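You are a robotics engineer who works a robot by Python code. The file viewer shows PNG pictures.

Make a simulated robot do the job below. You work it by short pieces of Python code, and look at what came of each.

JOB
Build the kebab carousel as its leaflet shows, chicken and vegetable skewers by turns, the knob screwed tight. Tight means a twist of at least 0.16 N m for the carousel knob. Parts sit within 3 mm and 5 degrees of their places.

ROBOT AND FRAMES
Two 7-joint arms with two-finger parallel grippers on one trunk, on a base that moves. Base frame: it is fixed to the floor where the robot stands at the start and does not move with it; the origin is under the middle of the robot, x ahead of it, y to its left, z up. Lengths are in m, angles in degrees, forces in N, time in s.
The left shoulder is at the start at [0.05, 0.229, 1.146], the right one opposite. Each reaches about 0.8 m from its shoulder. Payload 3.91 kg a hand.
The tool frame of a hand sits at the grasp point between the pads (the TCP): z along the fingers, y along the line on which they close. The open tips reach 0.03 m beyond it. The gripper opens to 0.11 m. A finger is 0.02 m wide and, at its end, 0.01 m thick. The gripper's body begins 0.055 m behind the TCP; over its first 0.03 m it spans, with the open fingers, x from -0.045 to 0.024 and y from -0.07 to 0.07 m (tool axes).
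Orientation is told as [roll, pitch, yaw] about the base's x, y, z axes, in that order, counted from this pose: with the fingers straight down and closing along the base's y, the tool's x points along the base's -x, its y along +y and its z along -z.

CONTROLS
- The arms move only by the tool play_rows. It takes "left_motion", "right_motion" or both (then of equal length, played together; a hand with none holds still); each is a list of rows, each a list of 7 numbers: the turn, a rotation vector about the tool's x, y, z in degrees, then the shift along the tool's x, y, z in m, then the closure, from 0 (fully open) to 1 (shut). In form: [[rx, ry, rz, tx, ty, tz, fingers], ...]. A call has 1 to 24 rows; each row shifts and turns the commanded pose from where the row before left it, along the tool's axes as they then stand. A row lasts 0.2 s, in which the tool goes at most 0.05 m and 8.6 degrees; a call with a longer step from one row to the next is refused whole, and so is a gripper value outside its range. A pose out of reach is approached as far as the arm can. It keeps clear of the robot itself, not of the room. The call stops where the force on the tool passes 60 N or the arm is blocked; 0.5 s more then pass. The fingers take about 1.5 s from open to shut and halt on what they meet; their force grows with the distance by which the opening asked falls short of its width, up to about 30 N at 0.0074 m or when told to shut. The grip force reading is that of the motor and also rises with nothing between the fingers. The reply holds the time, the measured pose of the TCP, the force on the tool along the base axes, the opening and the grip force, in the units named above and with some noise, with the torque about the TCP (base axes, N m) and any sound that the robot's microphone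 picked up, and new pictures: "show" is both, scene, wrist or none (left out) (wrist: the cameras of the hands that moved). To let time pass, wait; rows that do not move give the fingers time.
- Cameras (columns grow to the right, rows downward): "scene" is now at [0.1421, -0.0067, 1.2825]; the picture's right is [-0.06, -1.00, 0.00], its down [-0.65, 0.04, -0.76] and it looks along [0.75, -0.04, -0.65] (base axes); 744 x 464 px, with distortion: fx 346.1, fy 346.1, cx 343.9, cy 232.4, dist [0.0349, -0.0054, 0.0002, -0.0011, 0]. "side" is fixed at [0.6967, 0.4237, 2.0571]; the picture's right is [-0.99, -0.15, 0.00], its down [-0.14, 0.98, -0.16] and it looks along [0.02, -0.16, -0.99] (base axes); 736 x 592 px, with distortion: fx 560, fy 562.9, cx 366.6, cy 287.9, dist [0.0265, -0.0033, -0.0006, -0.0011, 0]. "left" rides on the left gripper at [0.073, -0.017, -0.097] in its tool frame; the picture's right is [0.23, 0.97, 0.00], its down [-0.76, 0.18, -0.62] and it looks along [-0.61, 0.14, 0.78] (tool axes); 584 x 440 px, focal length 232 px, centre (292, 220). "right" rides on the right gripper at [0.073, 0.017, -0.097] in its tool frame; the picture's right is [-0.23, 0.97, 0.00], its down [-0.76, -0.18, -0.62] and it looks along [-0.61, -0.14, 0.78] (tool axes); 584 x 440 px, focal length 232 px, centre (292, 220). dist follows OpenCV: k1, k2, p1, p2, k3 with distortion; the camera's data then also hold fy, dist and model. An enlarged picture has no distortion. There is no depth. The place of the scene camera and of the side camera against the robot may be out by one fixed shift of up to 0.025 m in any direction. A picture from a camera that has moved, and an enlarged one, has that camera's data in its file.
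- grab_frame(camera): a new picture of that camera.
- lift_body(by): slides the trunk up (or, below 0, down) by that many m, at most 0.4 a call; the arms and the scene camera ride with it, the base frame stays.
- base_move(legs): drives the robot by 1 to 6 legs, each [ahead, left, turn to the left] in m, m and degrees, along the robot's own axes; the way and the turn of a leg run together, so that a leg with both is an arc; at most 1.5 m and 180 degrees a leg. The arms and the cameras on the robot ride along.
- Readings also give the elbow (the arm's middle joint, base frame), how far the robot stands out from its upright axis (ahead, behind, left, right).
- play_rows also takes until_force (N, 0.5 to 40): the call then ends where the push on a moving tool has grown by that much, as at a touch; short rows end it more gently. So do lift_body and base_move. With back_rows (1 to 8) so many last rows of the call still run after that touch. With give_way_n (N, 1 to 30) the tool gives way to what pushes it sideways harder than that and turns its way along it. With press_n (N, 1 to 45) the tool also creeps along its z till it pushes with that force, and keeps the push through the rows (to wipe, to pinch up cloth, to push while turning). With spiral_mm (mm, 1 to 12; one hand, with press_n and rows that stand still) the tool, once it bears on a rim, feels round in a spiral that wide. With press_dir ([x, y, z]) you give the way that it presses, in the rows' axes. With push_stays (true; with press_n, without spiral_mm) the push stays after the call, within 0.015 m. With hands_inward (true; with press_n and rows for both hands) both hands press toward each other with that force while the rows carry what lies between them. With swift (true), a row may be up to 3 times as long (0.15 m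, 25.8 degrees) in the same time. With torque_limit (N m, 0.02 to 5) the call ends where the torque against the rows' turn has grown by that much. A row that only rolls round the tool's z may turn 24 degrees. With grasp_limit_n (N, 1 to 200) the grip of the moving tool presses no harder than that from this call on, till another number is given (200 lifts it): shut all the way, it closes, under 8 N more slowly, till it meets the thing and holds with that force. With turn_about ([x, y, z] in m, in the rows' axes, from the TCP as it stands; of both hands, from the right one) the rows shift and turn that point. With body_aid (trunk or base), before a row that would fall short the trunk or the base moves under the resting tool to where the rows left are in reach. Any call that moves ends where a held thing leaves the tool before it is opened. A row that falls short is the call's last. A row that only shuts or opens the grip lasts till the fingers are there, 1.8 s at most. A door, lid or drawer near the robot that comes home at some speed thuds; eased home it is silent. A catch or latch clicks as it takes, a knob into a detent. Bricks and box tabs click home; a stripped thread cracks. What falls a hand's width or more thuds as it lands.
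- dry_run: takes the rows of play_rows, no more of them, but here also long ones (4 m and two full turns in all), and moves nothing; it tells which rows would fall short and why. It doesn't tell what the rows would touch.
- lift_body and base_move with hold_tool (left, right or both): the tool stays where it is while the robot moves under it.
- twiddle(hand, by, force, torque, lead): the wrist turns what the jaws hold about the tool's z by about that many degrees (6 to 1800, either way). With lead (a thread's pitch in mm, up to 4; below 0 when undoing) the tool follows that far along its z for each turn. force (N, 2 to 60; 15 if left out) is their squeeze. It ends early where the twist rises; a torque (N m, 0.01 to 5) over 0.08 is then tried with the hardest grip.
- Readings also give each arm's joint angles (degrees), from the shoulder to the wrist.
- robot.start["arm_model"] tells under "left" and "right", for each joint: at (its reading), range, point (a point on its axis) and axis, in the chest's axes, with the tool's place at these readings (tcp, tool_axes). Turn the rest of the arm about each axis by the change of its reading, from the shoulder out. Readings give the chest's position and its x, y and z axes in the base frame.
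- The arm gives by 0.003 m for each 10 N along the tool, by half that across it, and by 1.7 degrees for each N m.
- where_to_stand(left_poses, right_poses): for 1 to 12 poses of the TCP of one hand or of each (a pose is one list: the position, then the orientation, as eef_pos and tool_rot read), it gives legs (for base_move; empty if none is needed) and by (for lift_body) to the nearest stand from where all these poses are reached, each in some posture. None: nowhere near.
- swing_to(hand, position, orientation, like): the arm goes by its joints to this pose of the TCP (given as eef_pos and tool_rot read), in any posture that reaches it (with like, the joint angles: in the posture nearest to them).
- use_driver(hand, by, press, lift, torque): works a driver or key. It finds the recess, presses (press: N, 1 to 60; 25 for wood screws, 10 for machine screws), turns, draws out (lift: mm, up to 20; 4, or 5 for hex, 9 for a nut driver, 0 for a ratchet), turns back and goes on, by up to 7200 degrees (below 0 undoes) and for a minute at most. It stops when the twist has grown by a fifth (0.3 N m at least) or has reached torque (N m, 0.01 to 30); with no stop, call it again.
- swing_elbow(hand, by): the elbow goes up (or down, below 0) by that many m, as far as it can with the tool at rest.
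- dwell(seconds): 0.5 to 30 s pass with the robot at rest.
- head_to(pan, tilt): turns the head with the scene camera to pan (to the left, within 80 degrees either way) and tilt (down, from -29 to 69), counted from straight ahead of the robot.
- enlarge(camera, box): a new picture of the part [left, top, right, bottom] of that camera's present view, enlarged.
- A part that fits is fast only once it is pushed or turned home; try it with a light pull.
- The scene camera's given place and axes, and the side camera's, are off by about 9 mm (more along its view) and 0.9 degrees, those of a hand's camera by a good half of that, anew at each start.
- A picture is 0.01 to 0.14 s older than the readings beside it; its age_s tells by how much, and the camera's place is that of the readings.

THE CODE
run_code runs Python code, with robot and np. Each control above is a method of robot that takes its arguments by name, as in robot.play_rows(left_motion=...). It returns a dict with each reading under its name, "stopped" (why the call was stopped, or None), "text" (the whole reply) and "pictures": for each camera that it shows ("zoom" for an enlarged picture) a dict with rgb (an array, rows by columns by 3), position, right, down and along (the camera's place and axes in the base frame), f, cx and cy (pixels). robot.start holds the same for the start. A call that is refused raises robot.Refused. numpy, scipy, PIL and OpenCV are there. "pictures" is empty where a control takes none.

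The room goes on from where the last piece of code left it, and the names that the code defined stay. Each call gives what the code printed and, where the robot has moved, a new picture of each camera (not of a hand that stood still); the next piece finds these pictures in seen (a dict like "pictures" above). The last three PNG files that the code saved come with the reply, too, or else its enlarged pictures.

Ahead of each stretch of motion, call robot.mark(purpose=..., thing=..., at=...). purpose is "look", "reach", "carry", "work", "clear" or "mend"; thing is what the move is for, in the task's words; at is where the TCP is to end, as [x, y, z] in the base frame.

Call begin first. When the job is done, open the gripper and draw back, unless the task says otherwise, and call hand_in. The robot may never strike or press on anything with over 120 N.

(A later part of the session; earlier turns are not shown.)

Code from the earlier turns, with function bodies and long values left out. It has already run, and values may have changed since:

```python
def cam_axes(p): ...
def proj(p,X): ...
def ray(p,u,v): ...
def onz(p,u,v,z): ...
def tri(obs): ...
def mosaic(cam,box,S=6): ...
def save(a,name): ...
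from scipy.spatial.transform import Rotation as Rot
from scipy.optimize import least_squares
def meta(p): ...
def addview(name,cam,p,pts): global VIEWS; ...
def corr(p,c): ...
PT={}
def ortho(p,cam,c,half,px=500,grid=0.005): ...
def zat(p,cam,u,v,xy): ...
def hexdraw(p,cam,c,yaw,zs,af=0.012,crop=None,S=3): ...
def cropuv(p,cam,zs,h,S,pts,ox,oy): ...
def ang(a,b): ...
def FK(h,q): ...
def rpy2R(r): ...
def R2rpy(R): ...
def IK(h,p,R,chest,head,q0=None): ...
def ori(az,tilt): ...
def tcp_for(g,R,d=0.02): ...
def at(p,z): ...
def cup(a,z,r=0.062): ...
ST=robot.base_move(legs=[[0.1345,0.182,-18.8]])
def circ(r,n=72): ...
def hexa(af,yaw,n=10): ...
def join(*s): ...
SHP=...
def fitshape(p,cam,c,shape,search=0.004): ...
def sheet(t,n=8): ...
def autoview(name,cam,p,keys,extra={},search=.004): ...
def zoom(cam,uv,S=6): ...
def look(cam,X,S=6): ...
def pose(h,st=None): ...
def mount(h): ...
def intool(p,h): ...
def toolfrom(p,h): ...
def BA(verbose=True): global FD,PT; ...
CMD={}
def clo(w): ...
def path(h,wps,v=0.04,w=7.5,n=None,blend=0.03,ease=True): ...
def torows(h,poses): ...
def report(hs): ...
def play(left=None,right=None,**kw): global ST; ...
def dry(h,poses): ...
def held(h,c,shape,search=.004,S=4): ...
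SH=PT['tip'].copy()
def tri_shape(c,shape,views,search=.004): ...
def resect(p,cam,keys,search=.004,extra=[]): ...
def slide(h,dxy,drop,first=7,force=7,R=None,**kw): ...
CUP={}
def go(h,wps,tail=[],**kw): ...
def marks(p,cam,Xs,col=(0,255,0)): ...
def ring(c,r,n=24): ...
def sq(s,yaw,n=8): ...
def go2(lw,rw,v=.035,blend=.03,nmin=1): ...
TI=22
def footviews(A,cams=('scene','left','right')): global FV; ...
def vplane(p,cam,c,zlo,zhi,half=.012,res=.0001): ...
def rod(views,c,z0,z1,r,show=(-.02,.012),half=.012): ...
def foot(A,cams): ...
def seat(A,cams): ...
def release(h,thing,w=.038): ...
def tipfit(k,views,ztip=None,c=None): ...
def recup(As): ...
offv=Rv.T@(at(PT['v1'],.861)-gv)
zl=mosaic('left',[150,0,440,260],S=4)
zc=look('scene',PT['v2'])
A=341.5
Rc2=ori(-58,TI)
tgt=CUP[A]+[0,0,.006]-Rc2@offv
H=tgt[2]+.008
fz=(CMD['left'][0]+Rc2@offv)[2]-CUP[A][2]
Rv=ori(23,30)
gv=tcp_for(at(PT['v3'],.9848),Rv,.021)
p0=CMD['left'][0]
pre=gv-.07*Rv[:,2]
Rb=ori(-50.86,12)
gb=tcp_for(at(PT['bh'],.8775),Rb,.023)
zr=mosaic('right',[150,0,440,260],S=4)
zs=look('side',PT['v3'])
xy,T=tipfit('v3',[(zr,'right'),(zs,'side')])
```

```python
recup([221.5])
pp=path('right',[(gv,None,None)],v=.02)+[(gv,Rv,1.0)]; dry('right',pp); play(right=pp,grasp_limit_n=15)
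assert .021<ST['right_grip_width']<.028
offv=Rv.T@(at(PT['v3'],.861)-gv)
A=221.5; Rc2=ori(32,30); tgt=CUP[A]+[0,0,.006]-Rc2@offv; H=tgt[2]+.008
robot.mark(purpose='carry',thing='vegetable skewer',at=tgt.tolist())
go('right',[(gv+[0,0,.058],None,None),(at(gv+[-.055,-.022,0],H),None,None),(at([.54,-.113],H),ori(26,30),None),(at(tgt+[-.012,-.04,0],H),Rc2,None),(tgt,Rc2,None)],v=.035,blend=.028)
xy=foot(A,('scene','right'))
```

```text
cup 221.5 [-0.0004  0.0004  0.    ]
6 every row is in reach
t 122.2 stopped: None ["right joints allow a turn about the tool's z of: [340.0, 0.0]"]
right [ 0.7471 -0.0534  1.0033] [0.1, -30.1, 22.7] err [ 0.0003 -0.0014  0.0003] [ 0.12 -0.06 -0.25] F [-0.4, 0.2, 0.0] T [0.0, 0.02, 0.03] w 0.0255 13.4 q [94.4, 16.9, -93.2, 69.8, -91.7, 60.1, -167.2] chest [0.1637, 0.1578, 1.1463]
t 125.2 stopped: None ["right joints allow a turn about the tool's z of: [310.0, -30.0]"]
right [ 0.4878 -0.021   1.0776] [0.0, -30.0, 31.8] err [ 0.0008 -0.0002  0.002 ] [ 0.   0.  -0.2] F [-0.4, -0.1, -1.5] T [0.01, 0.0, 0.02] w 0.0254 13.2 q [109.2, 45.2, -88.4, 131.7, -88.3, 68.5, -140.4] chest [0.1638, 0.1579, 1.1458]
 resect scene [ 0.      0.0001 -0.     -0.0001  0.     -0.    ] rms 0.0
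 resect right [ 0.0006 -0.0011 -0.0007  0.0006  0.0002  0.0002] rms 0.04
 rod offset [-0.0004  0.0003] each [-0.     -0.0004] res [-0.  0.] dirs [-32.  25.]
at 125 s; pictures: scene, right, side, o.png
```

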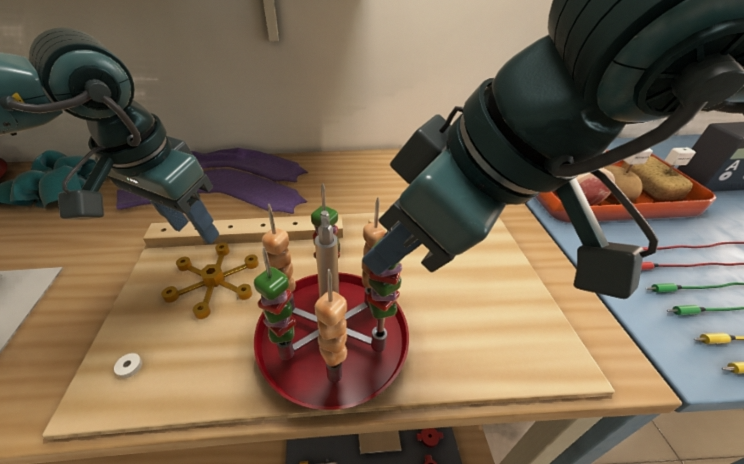

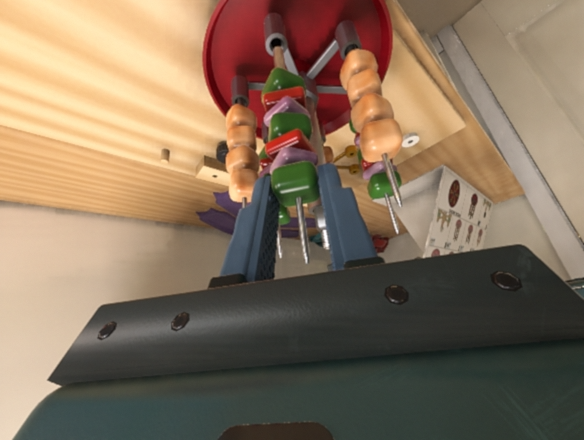

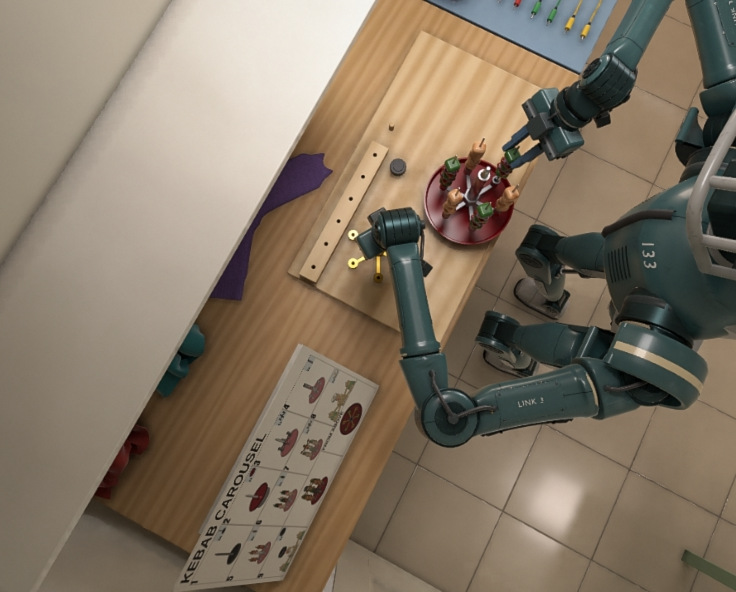

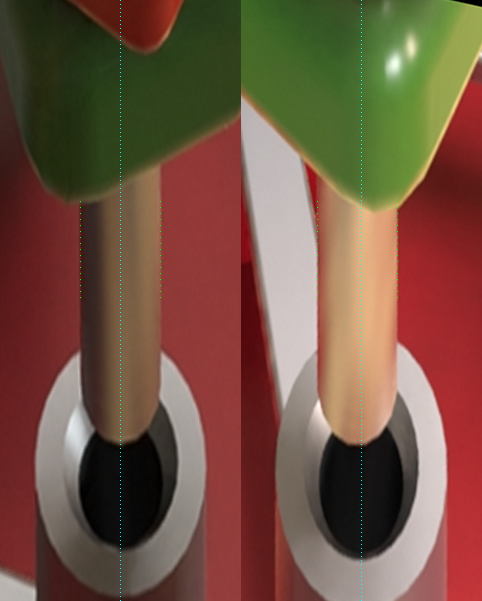

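```python
robot.mark(purpose='carry',thing='vegetable skewer',at=(tgt-[0,0,.029]).tolist())
slide('right',-xy,.033,first=5,force=4)
fz=(CMD['right'][0]+Rc2@offv)[2]-CUP[A][2]; print('foot z',fz)
assert -.0275<fz<-.02
release('right','vegetable skewer',.04)
p0=CMD['right'][0]
robot.mark(purpose='clear',thing='vegetable skewer',at=[.5,-.13,1.11])
go('right',[(p0+[-.02,-.0125,.07],None,None),([.50,-.13,1.11],ori(30,35),None)],v=.03,blend=.02)
zs=mosaic('side',[430,115,560,225]); zc=resect(mosaic('scene',[100,165,440,400],S=6),'scene',['b1','b2','b3','b4','b5','bh','wash'])
X,e,T0,each=tri_shape(SH,SHP['tip'],[(zs,'side'),(zc,'scene')]); print('shaft',X-SH,e)
T=[];TIP={}
for a in CUP:
    c=cup(a,1.0702); xy,t=rod([(zs,'side'),(zc,'scene')],c,c[2]-.016,c[2]-.007,.002,show=(-.005,.014),half=.007); T+=t; TIP[a]=c+[*xy,0]
save(np.hstack([a[:278] for a in T]),'o.png')
```

```text
t 127.8 stopped: stopped in row 10 (right hand): the force on the tool changed by as much as was asked; the commanded pose now lies on the row's line, as far along as the tool got ["right joints allow a turn about the tool's z of: [310.0, -30.0]", "stopped in row 10 (right hand): the force on the tool changed by as much as was asked; the commanded pose now lies on the row's line, as far along as the tool got"]
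right [ 0.4888 -0.0214  1.0478] [0.0, -30.0, 31.8] err [ 0.0014 -0.0003  0.0052] [ 0.   0.  -0.2] F [0.1, -0.8, 0.5] T [0.01, 0.01, 0.0] w 0.0254 13.5 q [105.5, 45.6, -90.9, 133.3, -94.3, 66.4, -138.9] chest [0.1637, 0.1578, 1.1458]
went down 0.02753344706938332 of 0.033
foot z -0.021533447069383316
t 128.6 stopped: None ['left_mean force: [-0.06, -0.09, -0.18]', 'right_mean force: [-0.07, -0.01, 0.31]', "right joints allow a turn about the tool's z of: [310.0, -30.0]"]
right [ 0.4887 -0.0213  1.0477] [0.0, -30.0, 31.8] err [ 0.0013 -0.0002 -0.0004] [ 0.   0.  -0.2] F [-0.6, -0.4, 0.4] T [0.0, -0.01, 0.0] w 0.0406 0.2 q [105.5, 45.6, -90.9, 133.4, -94.3, 66.4, -138.9] chest [0.1637, 0.1578, 1.1458]
t 130.7 stopped: None ["right joints allow a turn about the tool's z of: [340.0, -10.0]"]
right [ 0.4999 -0.1299  1.1095] [0.3, -35.1, 29.7] err [-0.0001  0.0001 -0.0005] [ 0.26  0.04 -0.13] F [0.8, -0.7, 0.1] T [0.01, 0.0, -0.03] w 0.0406 0.0 q [106.9, 64.3, -83.8, 125.8, -80.3, 68.8, -164.0] chest [0.1638, 0.1558, 1.1448]
 resect scene [-0.     -0.     -0.0001 -0.0001  0.0002  0.0002] rms 0.09
shaft [-0.0001 -0.0001  0.    ] [0.0001, 0.0001]
 rod offset [-0.0006  0.0007] each [ 0.0008 -0.0006] res [-0.  0.] dirs [-108.   -7.]
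 rod offset [-0.0009 -0.0006] each [0.0005 0.0007] res [-0. -0.] dirs [-117.   -4.]
 rod offset [-0.0003 -0.0012] each [-0.0003  0.0012] res [ 0. -0.] dirs [-120.  -18.]
 rod offset [0.0021 0.0044] each [ 0.     -0.0049] res [-0.  0.] dirs [-116.  -32.]
 rod offset [0.0007 0.    ] each [-0.0007 -0.0004] res [0. 0.] dirs [-108.  -29.]
 rod offset [0.0008 0.0006] each [-0.0006 -0.0008] res [0. 0.] dirs [-104.  -18.]
at 131 s; pictures: scene, right, side, o.png
```

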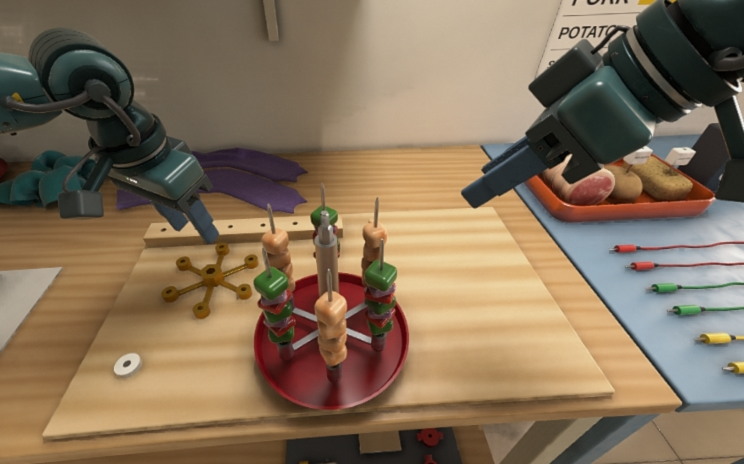

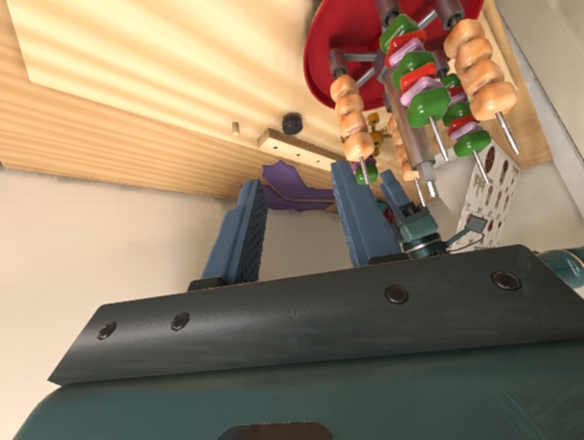

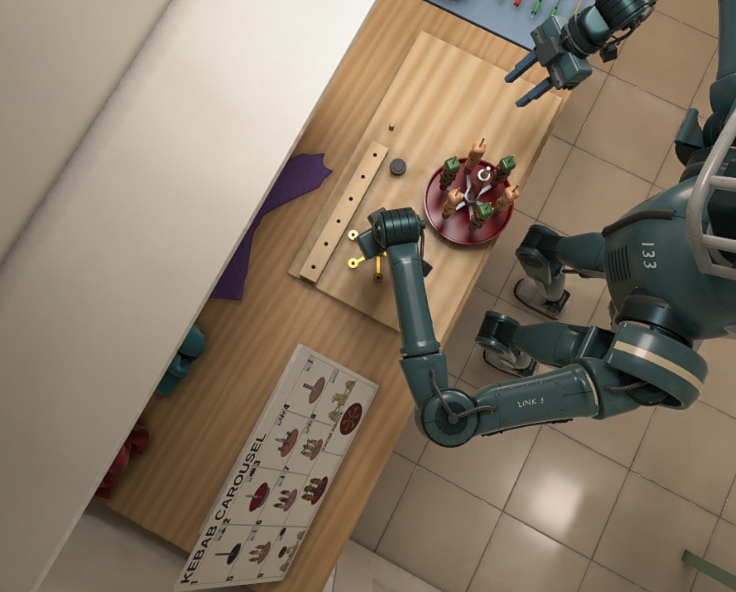

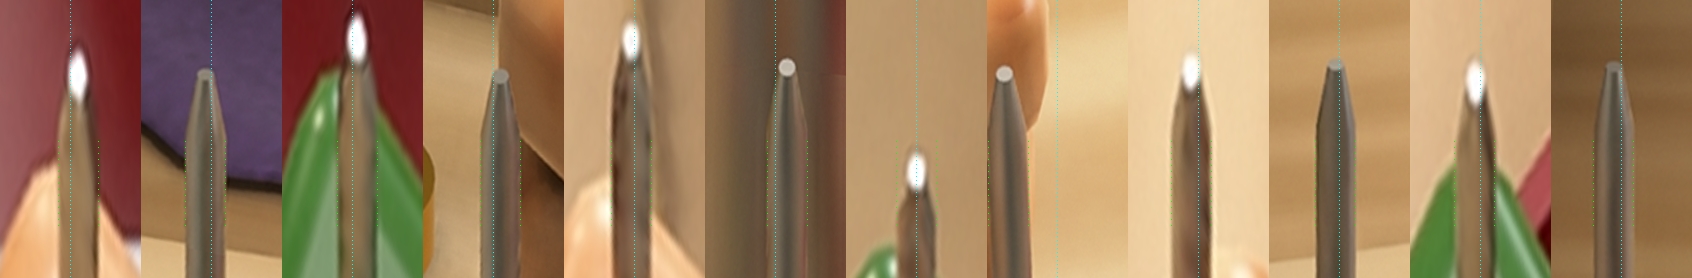

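```python
q=resect(mosaic('left',[200,0,400,200],S=4),'left',['b2','b3','b4','b5','b6','bh'])
P,R=toolfrom(q,'left'); d=P-CMD['left'][0]; print(d,R2rpy(R)); assert np.linalg.norm(d)<.003
CMD['left'][0]=CMD['left'][0]+d*[.8,.8,.5]
robot.mark(purpose='reach',thing='brass upper spider',at=gb.tolist())
pp=path('left',[(gb,None,None)],v=.025)+[(gb,Rb,1.0)]; dry('left',pp); play(left=pp,grasp_limit_n=200)
assert .026<ST['left_grip_width']<.030
off=Rb.T@(PT['bh']-gb)
YAW=42.0; Rb2=ori(YAW-90,12); tgt=at(SH,SH[2]+.006+.0204)-Rb2@off
robot.mark(purpose='carry',thing='brass upper spider',at=tgt.tolist())
go('left',[(gb+[0,0,.05],None,None),(at(gb+[-.015,-.01,0],tgt[2]+.022),Rb2,None),(tgt+[.018,.013,.010],None,None),(tgt,None,None)],v=.035,blend=.05)
hub=tgt+Rb2@off
zc=resect(mosaic('scene',[100,125,440,400],S=6),'scene',['wash']); zr=mosaic('right',[320,90,560,270],S=6); zl=mosaic('left',[130,30,480,270],S=4)
save(zc['rgb'][100:1200,600:],'a.png'); save(zr,'b.png'); save(zl,'c.png')
```

```text
resect left [ 0.0004 -0.0011  0.0003  0.0004  0.0007 -0.0007] rms 0.11
[-0.0008 -0.0001 -0.0007] [  0.1476 -12.1192 -50.7138]
6 every row is in reach
t 133.2 stopped: None ["left joints allow a turn about the tool's z of: [10.0, -330.0]"]
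left [0.7156 0.1573 0.8983] [0.1, -12.1, -50.7] err [ 0.0008 -0.0017 -0.0017] [-0.02 -0.14  0.18] F [0.0, 0.0, 0.0] T [0.0, 0.02, 0.0] w 0.0286 30.1 q [86.1, 42.3, -95.4, 94.4, -98.1, 71.0, -158.4] chest [0.1638, 0.1559, 1.1448]
t 136.6 stopped: None ["left joints allow a turn about the tool's z of: [50.0, -340.0]"]
left [0.5389 0.0287 1.1219] [0.2, -12.1, -48.0] err [-0.0001 -0.0015 -0.0025] [ 0.06 -0.21  0.04] F [0.3, 0.3, -2.1] T [0.02, 0.01, 0.01] w 0.0286 29.8 q [111.3, 19.4, -83.1, 103.5, -77.3, 91.9, -123.1] chest [0.1626, 0.1573, 1.1457]
 resect scene [ 0. -0.  0.  0.  0.  0.] rms 0.0
at 137 s; pictures: scene, left, side, a.png, b.png, c.png
```

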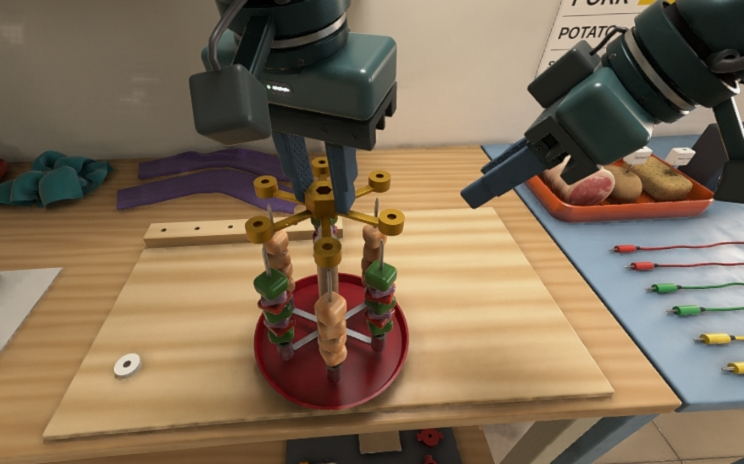

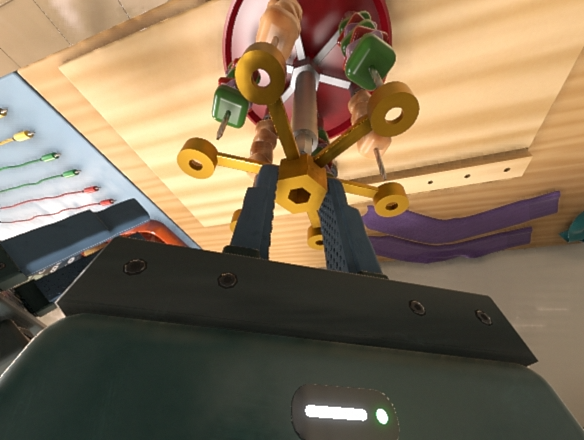

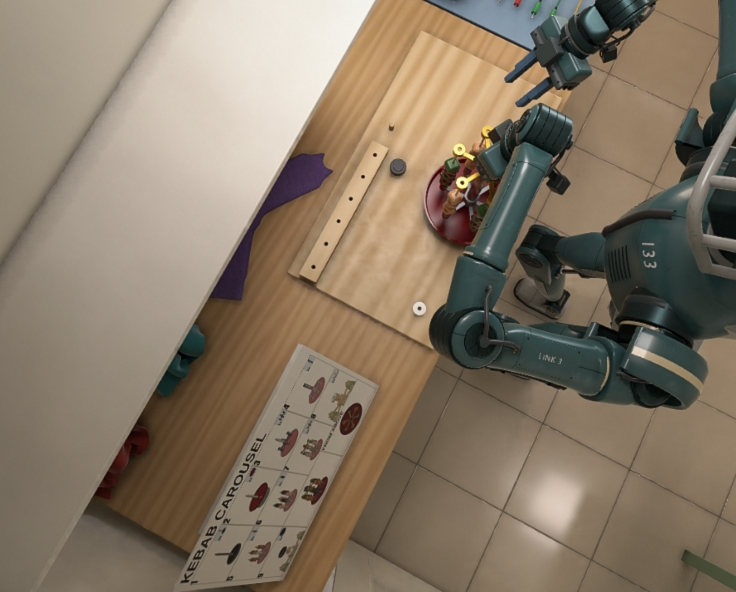

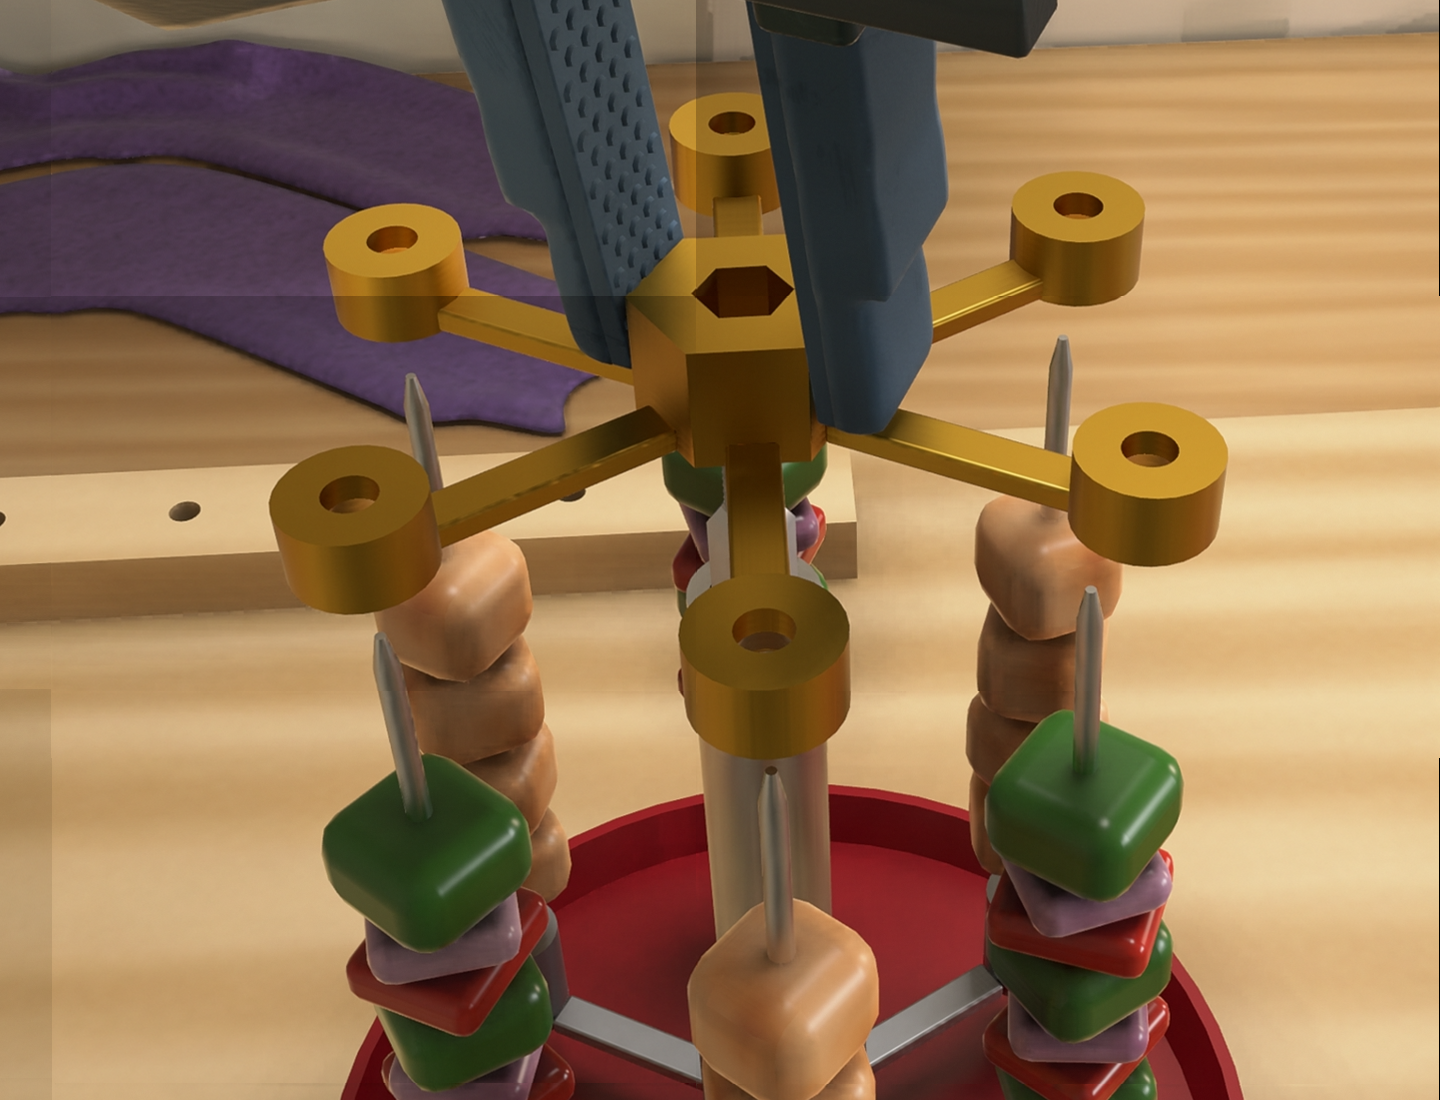

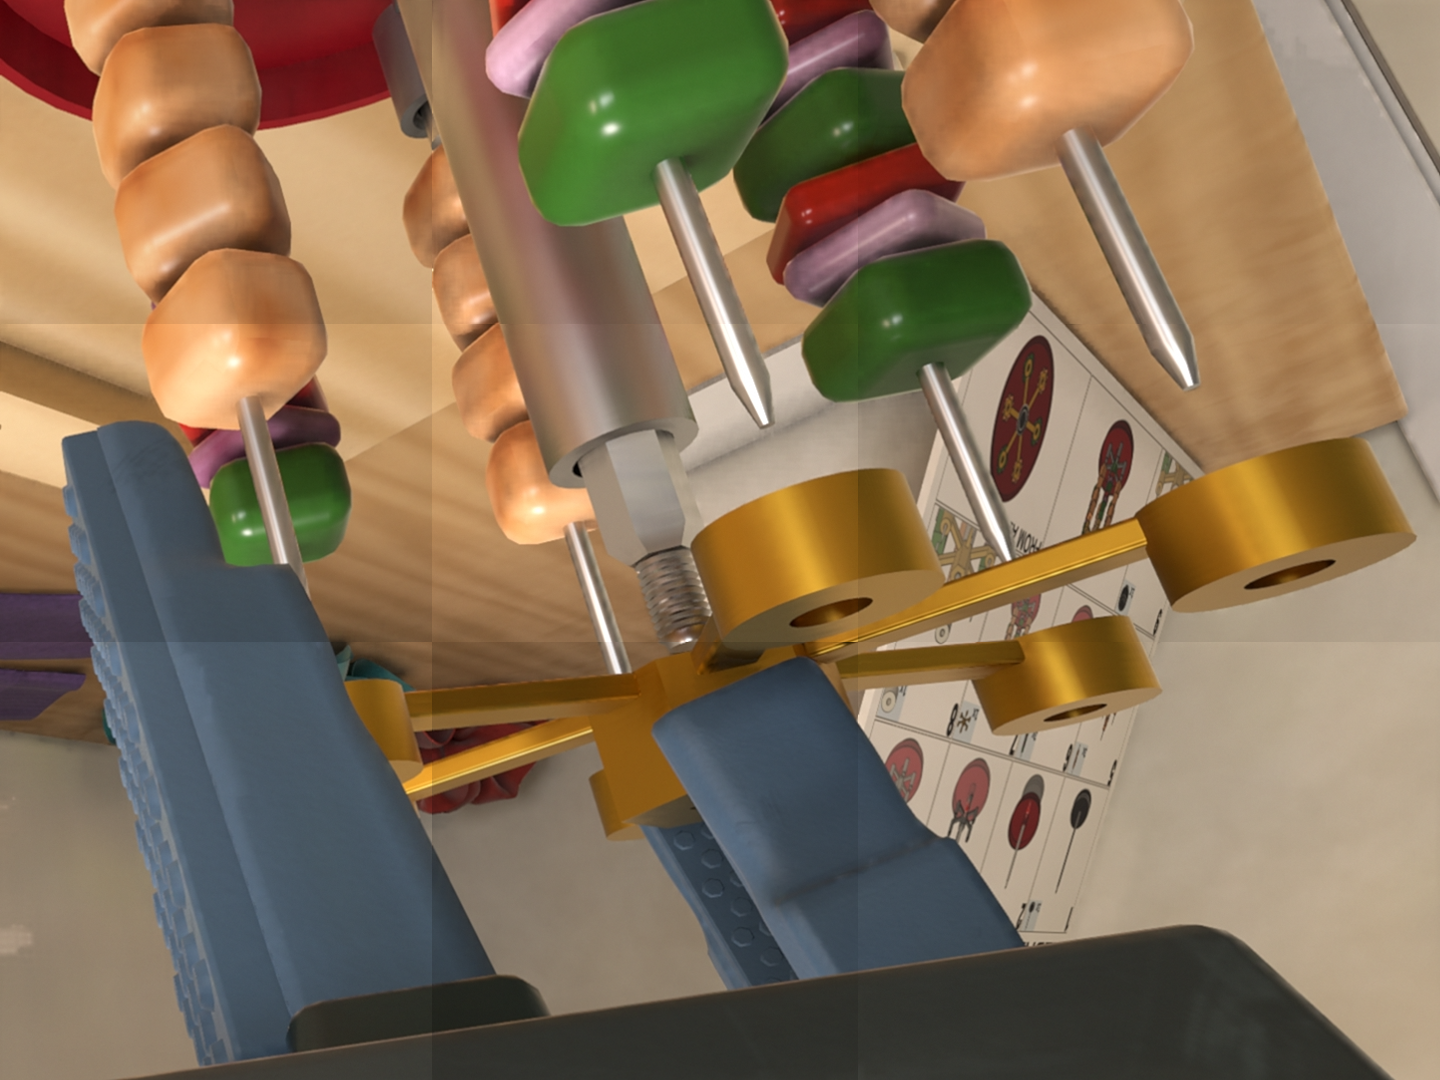

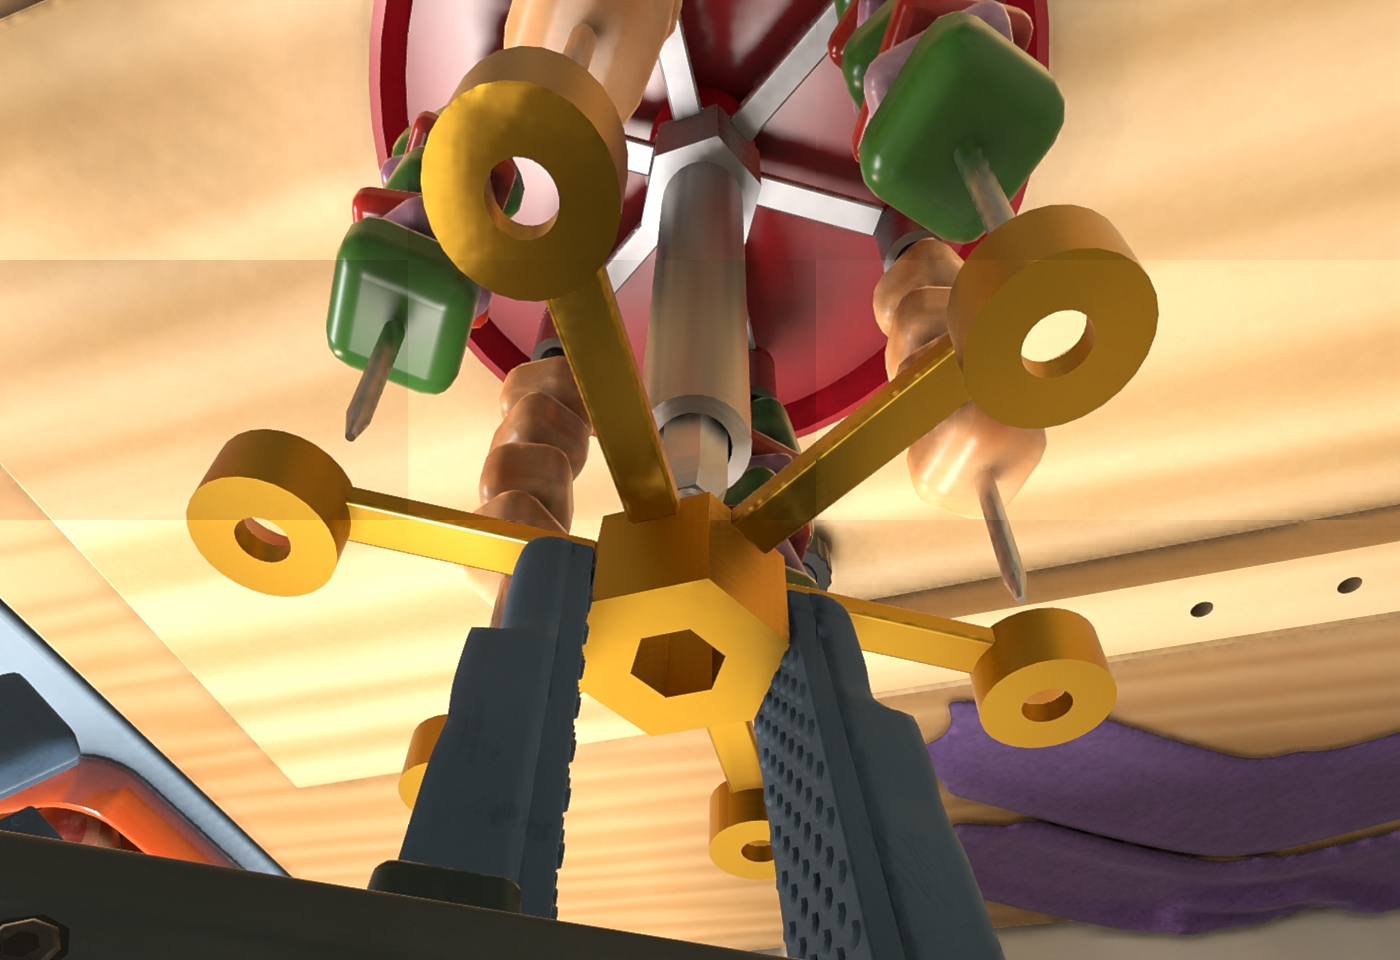

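```python
zs=look('side',hub)
zc2=resect(zc,'scene',['wash'],extra=[(TIP[41.5]-[0,0,.0003],(410+600,376+100)),(TIP[281.5]-[0,0,.0003],(1063+600,338+100)),(TIP[101.5]-[0,0,.0003],(379+600,635+100)),(TIP[161.5]-[0,0,.0003],(771+600,771+100))])
obs=[];T=[]
for a in CUP:
    c=cup(a+.5,hub[2]-.008-.001)
    for p,cam in [(zc2,'scene')]+([(zs,'side')] if a in(41.5,341.5) else []):
        X,uv,vis,s=fitshape(p,cam,c,SHP['b1']); obs.append((a,corr(p,cam),uv)); T.append(vis); print(a,cam,X-c)
def res(x):
    R=Rot.from_rotvec(x[3:]).as_matrix()
    return np.concatenate([proj(q,hub+x[:3]+R@(cup(a+.5,hub[2]-.008)-hub))[0]-uv for a,q,uv in obs])
s=least_squares(res,np.zeros(6),x_scale=.001); print(s.x[:3],np.degrees(s.x[3:]),np.round(s.fun,1)); dB=s.x
save(sheet(T),'o.png')
```

```text
resect scene [ 0.0005  0.0007  0.0003  0.0011 -0.0011  0.0003] rms 0.36
41.5 scene [-0.0018 -0.0006  0.    ]
41.5 side [-0.0006 -0.0008  0.    ]
101.5 scene [-0.0016 -0.0006  0.    ]
161.5 scene [-0.0016 -0.0003  0.    ]
221.5 scene [-0.0018  0.0001  0.    ]
281.5 scene [-0.0022  0.0001  0.    ]
341.5 scene [-0.0021 -0.0003  0.    ]
341.5 side [-0.0008 -0.0007  0.    ]
[-0.0007 -0.0007 -0.0018] [ 0.0846 -0.0908 -0.1236] [ 0.   0.  -0.3  0.9 -0.2 -0.3  0.   0.1  0.4  0.2  0.4 -0.2  0.2 -0.2 -0.5  0.6]
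at 137 s; pictures: o.png
```

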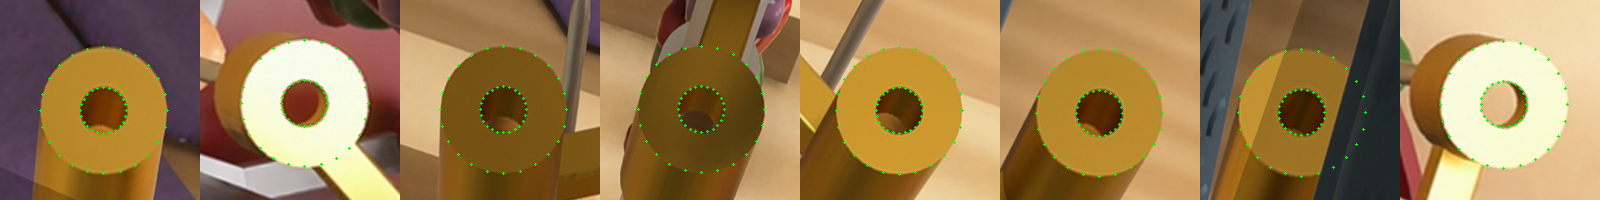

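```python
p0=CMD['left'][0]+[.0006,.0006,0]
robot.mark(purpose='carry',thing='brass upper spider',at=(p0-[0,0,.038]).tolist())
dz=np.r_[.003,.007,.011,np.arange(.013,.0415,.002)]
play(left=[(p0-[0,0,z],Rb2,1.0) for z in dz],until_force=6)
z=(pose('left')[0][2]+toolfrom(robot.grab_frame(camera='left')['pictures']['left'],'left')[0][2])/2
if ST['stopped']: CMD['left']=[at(p0,z),Rb2,1.0]
print('bottom z',(at(p0,z)+Rb2@off)[2]-.0204)
save(mosaic('scene',[230,160,430,330],S=6),'a.png'); save(mosaic('right',[320,90,560,270],S=5),'b.png')
```

```text
t 140.4 stopped: None ["left joints allow a turn about the tool's z of: [50.0, -340.0]"]
left [0.5402 0.0277 1.0827] [0.1, -12.0, -48.0] err [ 0.0006 -0.0031 -0.0007] [ 0.07 -0.07  0.02] F [-2.9, 2.4, 1.5] T [0.03, 0.07, 0.0] w 0.0286 30.1 q [108.5, 20.1, -86.8, 106.6, -80.8, 87.8, -121.7] chest [0.1629, 0.1581, 1.1464]
bottom z 1.0432087069356473
at 140 s; pictures: scene, left, side, a.png, b.png
```

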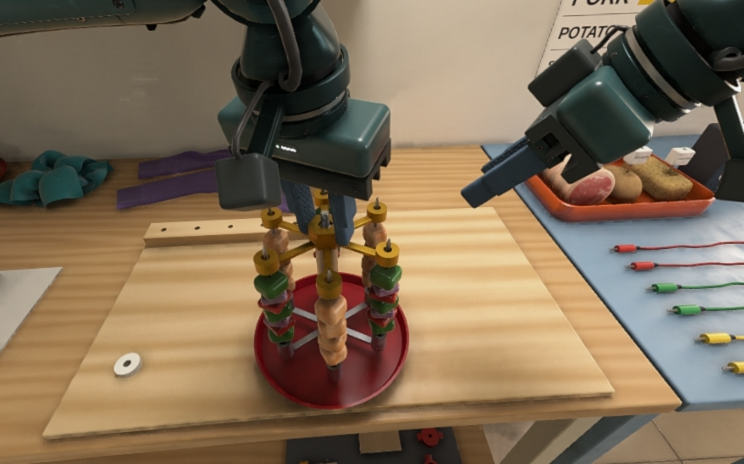

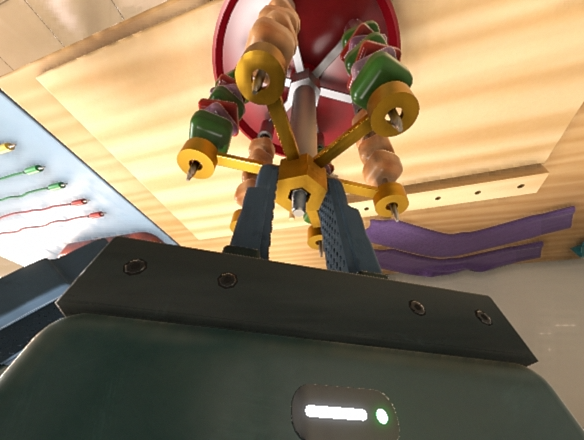

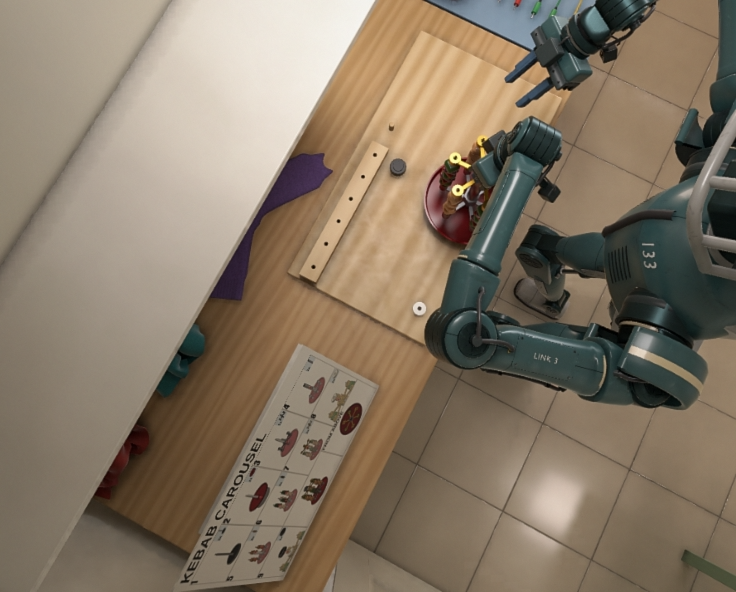

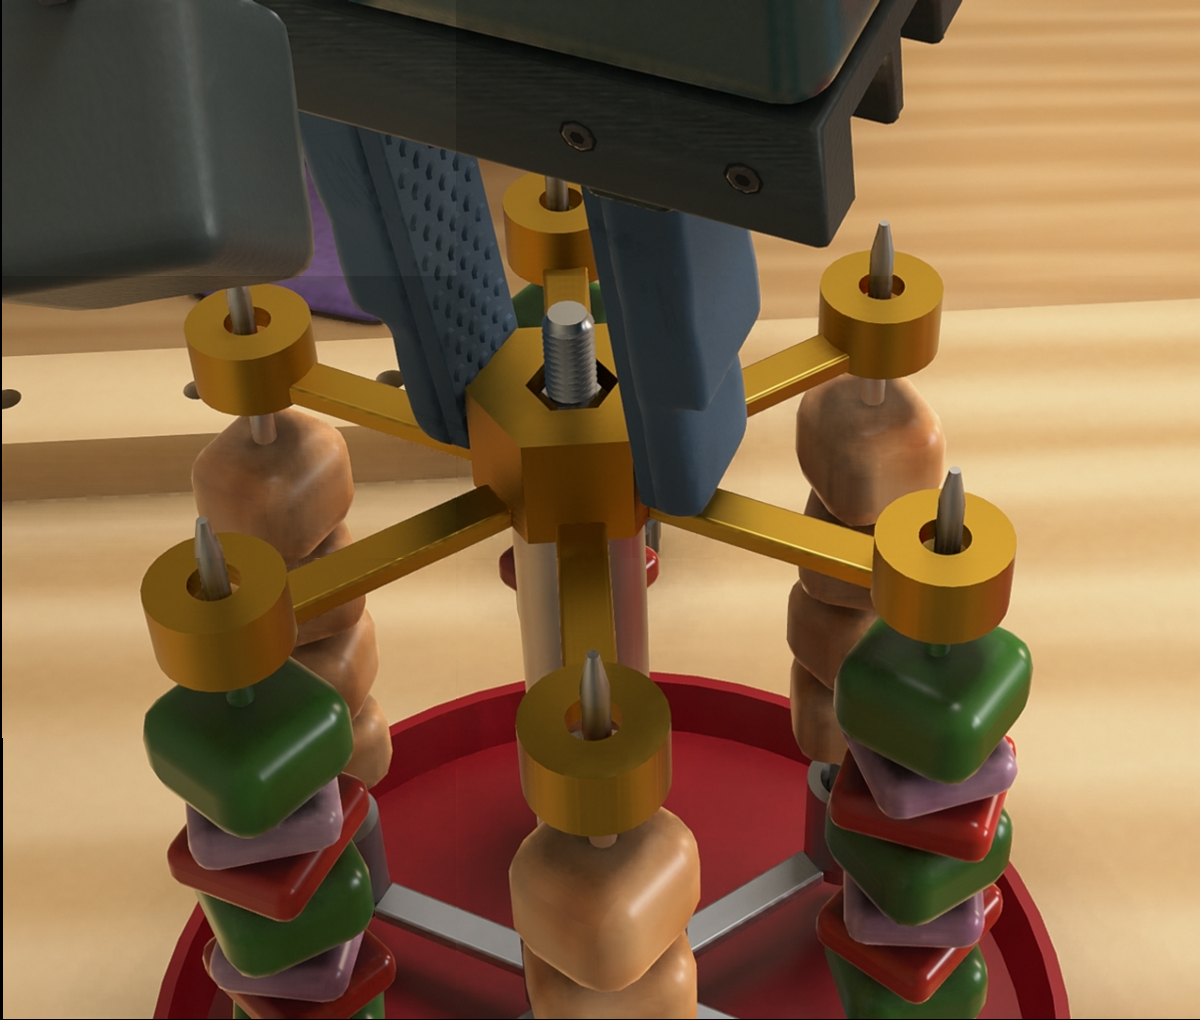

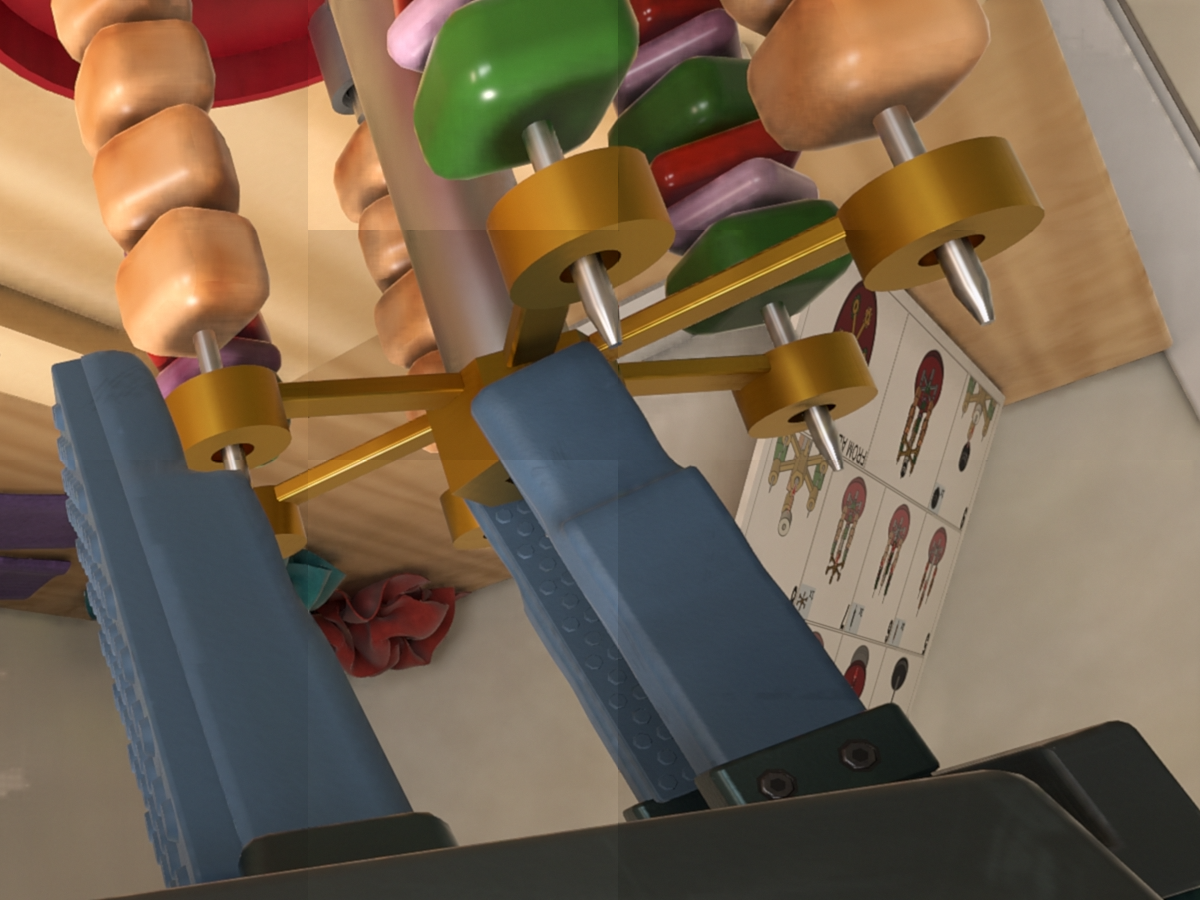

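```python
release('left','brass upper spider',.044)
CMD['left'][0]=CMD['left'][0]+[0,-.0008,-.0012]
p0=CMD['left'][0]
Rw=ori(-35,0); gw=at(PT['wash'],.8932)
robot.mark(purpose='reach',thing='white washer',at=gw.tolist())
go('left',[(p0+[0,0,.055],None,None),(at([.59,.19],p0[2]+.05),ori(-40,5),None),(gw+[0,0,.12],Rw,None),(gw+[0,0,.045],Rw,None)],v=.035,blend=.03)
print(fitshape(look('scene',PT['wash']),'scene',PT['wash'],SHP['wash'])[0]-PT['wash'])
q=resect(look('left',PT['wash'],3),'left',['wash'])
P,R=toolfrom(q,'left'); d=P-CMD['left'][0]; print(d,R2rpy(R))
zs=look('side',SH); zc=look('scene',SH)
X,e,T,each=tri_shape(SH,SHP['tip'],[(zs,'side'),(zc,'scene')]); print('shaft',X-SH,e)
X,e,t,each=tri_shape(at(SH,1.0655),join(hexa(.0127,42),hexa(.0288,42)),[(zs,'side'),(zc,'scene')]); print('brass hub',X,e)
save(sheet(T+t),'o.png')
```

```text
t 141.4 stopped: None ['left_mean force: [-0.22, 0.25, -0.24]', 'right_mean force: [-0.14, -0.04, -0.02]', "left joints allow a turn about the tool's z of: [50.0, -340.0]"]
left [0.5403 0.0277 1.0828] [0.1, -12.1, -48.0] err [ 0.0007 -0.0031 -0.0006] [-0.01 -0.14  0.02] F [-0.5, 0.0, -0.1] T [0.01, -0.02, 0.02] w 0.0438 0.1 q [108.6, 20.2, -86.7, 106.7, -80.8, 87.8, -121.6] chest [0.1632, 0.1579, 1.1464]
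t 144.8 stopped: None ["left joints allow a turn about the tool's z of: [30.0, -310.0]"]
left [0.6126 0.2668 0.9375] [-0.1, -0.2, -34.7] err [ 0.0005 -0.0009 -0.0007] [-0.2  -0.11  0.3 ] F [-0.3, 0.5, 0.1] T [0.02, 0.0, 0.01] w 0.0438 0.1 q [92.6, 62.0, -96.5, 120.0, -91.2, 85.4, -138.0] chest [0.1632, 0.158, 1.1463]
[-0.  0.  0.]
 resect left [ 0.0007  0.0001  0.     -0.      0.0003  0.0001] rms 0.04
[ 0.0005  0.0001 -0.0019] [ -0.0536  -0.3629 -34.884 ]
shaft [ 0. -0. -0.] [0.0, 0.0]
brass hub [0.5424 0.0264 1.0654] [0.0, 0.0]
at 145 s; pictures: scene, left, side, o.png
```

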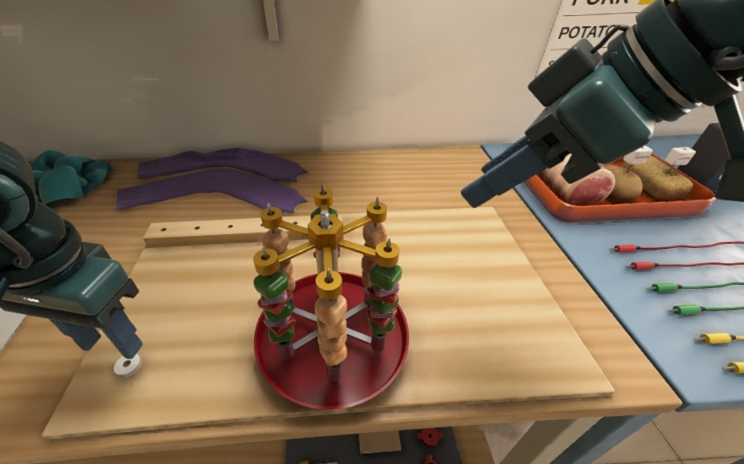

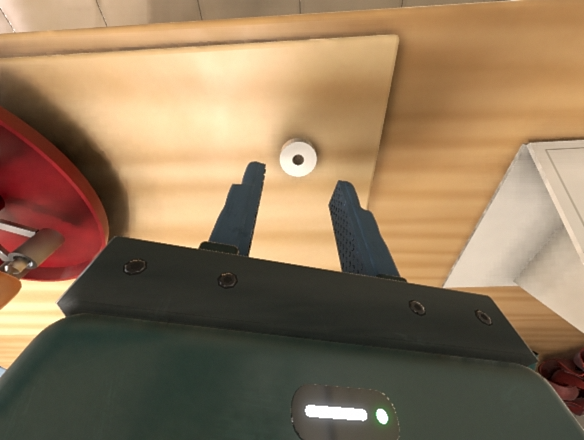

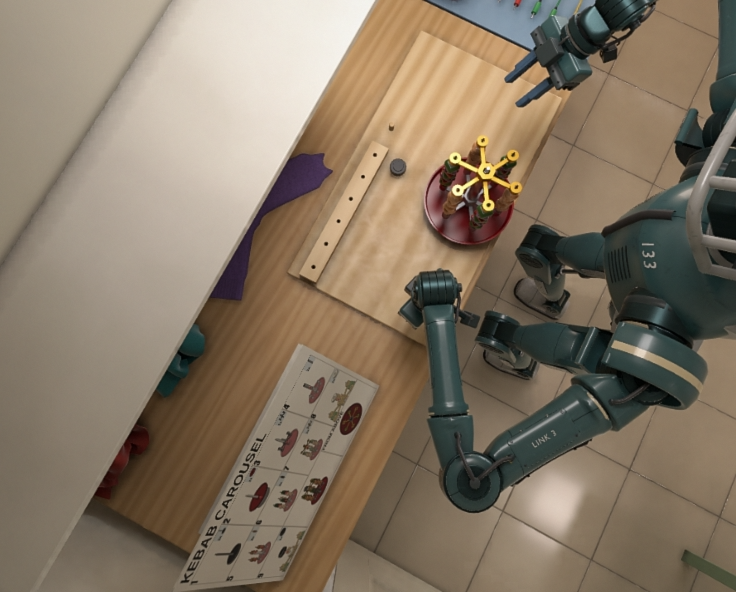

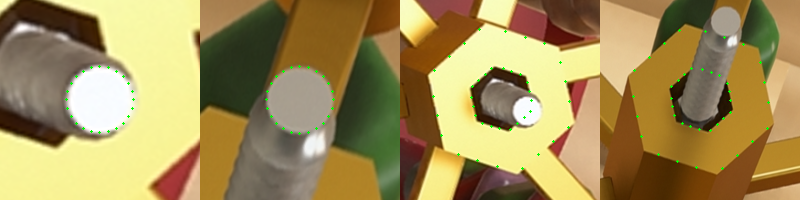

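```python
CMD['left'][0]=CMD['left'][0]+[.0005,-.0002,-.001]
pp=path('left',[(gw+[0,0,.002],None,None)],v=.016)+[(gw,Rw,CMD['left'][2]),(gw,Rw,1.0)]; play(left=pp)
assert .024<ST['left_grip_width']<.029
off=Rw.T@(PT['wash']-gw)
Rw2=ori(-48,0); tgt=at(SH,SH[2]+.005+.008)-Rw2@off
robot.mark(purpose='carry',thing='white washer',at=tgt.tolist())
go('left',[(gw+[0,0,.05],None,None),(at(gw+[-.015,-.07,0],tgt[2]+.02),ori(-42,0),None),(tgt+[.007,.022,.010],Rw2,None),(tgt,None,None)],v=.035,blend=.06)
top=tgt+Rw2@off
zc=look('scene',SH); zl=look('left',SH,4); zr=look('right',SH); zs=look('side',SH)
M=np.vstack([ring(top,.014),ring(top,.0045),ring(SH,.003)]+[ring(cup(a+.5,1.0574),.0105) for a in CUP])
save(marks(zc,'scene',M),'a.png'); save(marks(zl,'left',M),'b.png'); save(marks(zr,'right',M),'c.png')
```

```text
t 146.8 stopped: None ["left joints allow a turn about the tool's z of: [30.0, -310.0]"]
left [0.6121 0.2662 0.8932] [0.0, -0.3, -34.9] err [-0.     -0.0015  0.    ] [-0.17 -0.25  0.1 ] F [0.3, 0.5, 0.2] T [0.0, 0.0, 0.01] w 0.0247 30.3 q [87.3, 61.2, -99.0, 118.9, -96.9, 80.4, -137.7] chest [0.1632, 0.1579, 1.1463]
t 150.0 stopped: None ["left joints allow a turn about the tool's z of: [40.0, -340.0]"]
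left [0.5431 0.0251 1.116 ] [0.1, -0.1, -47.7] err [ 0.0009 -0.0016 -0.    ] [-0.01 -0.14  0.3 ] F [0.3, 0.3, -0.7] T [0.0, 0.0, 0.02] w 0.0248 30.0 q [110.2, 14.4, -84.7, 92.7, -69.8, 98.9, -128.0] chest [0.1631, 0.1575, 1.1451]
at 150 s; pictures: scene, left, side, a.png, b.png, c.png
```

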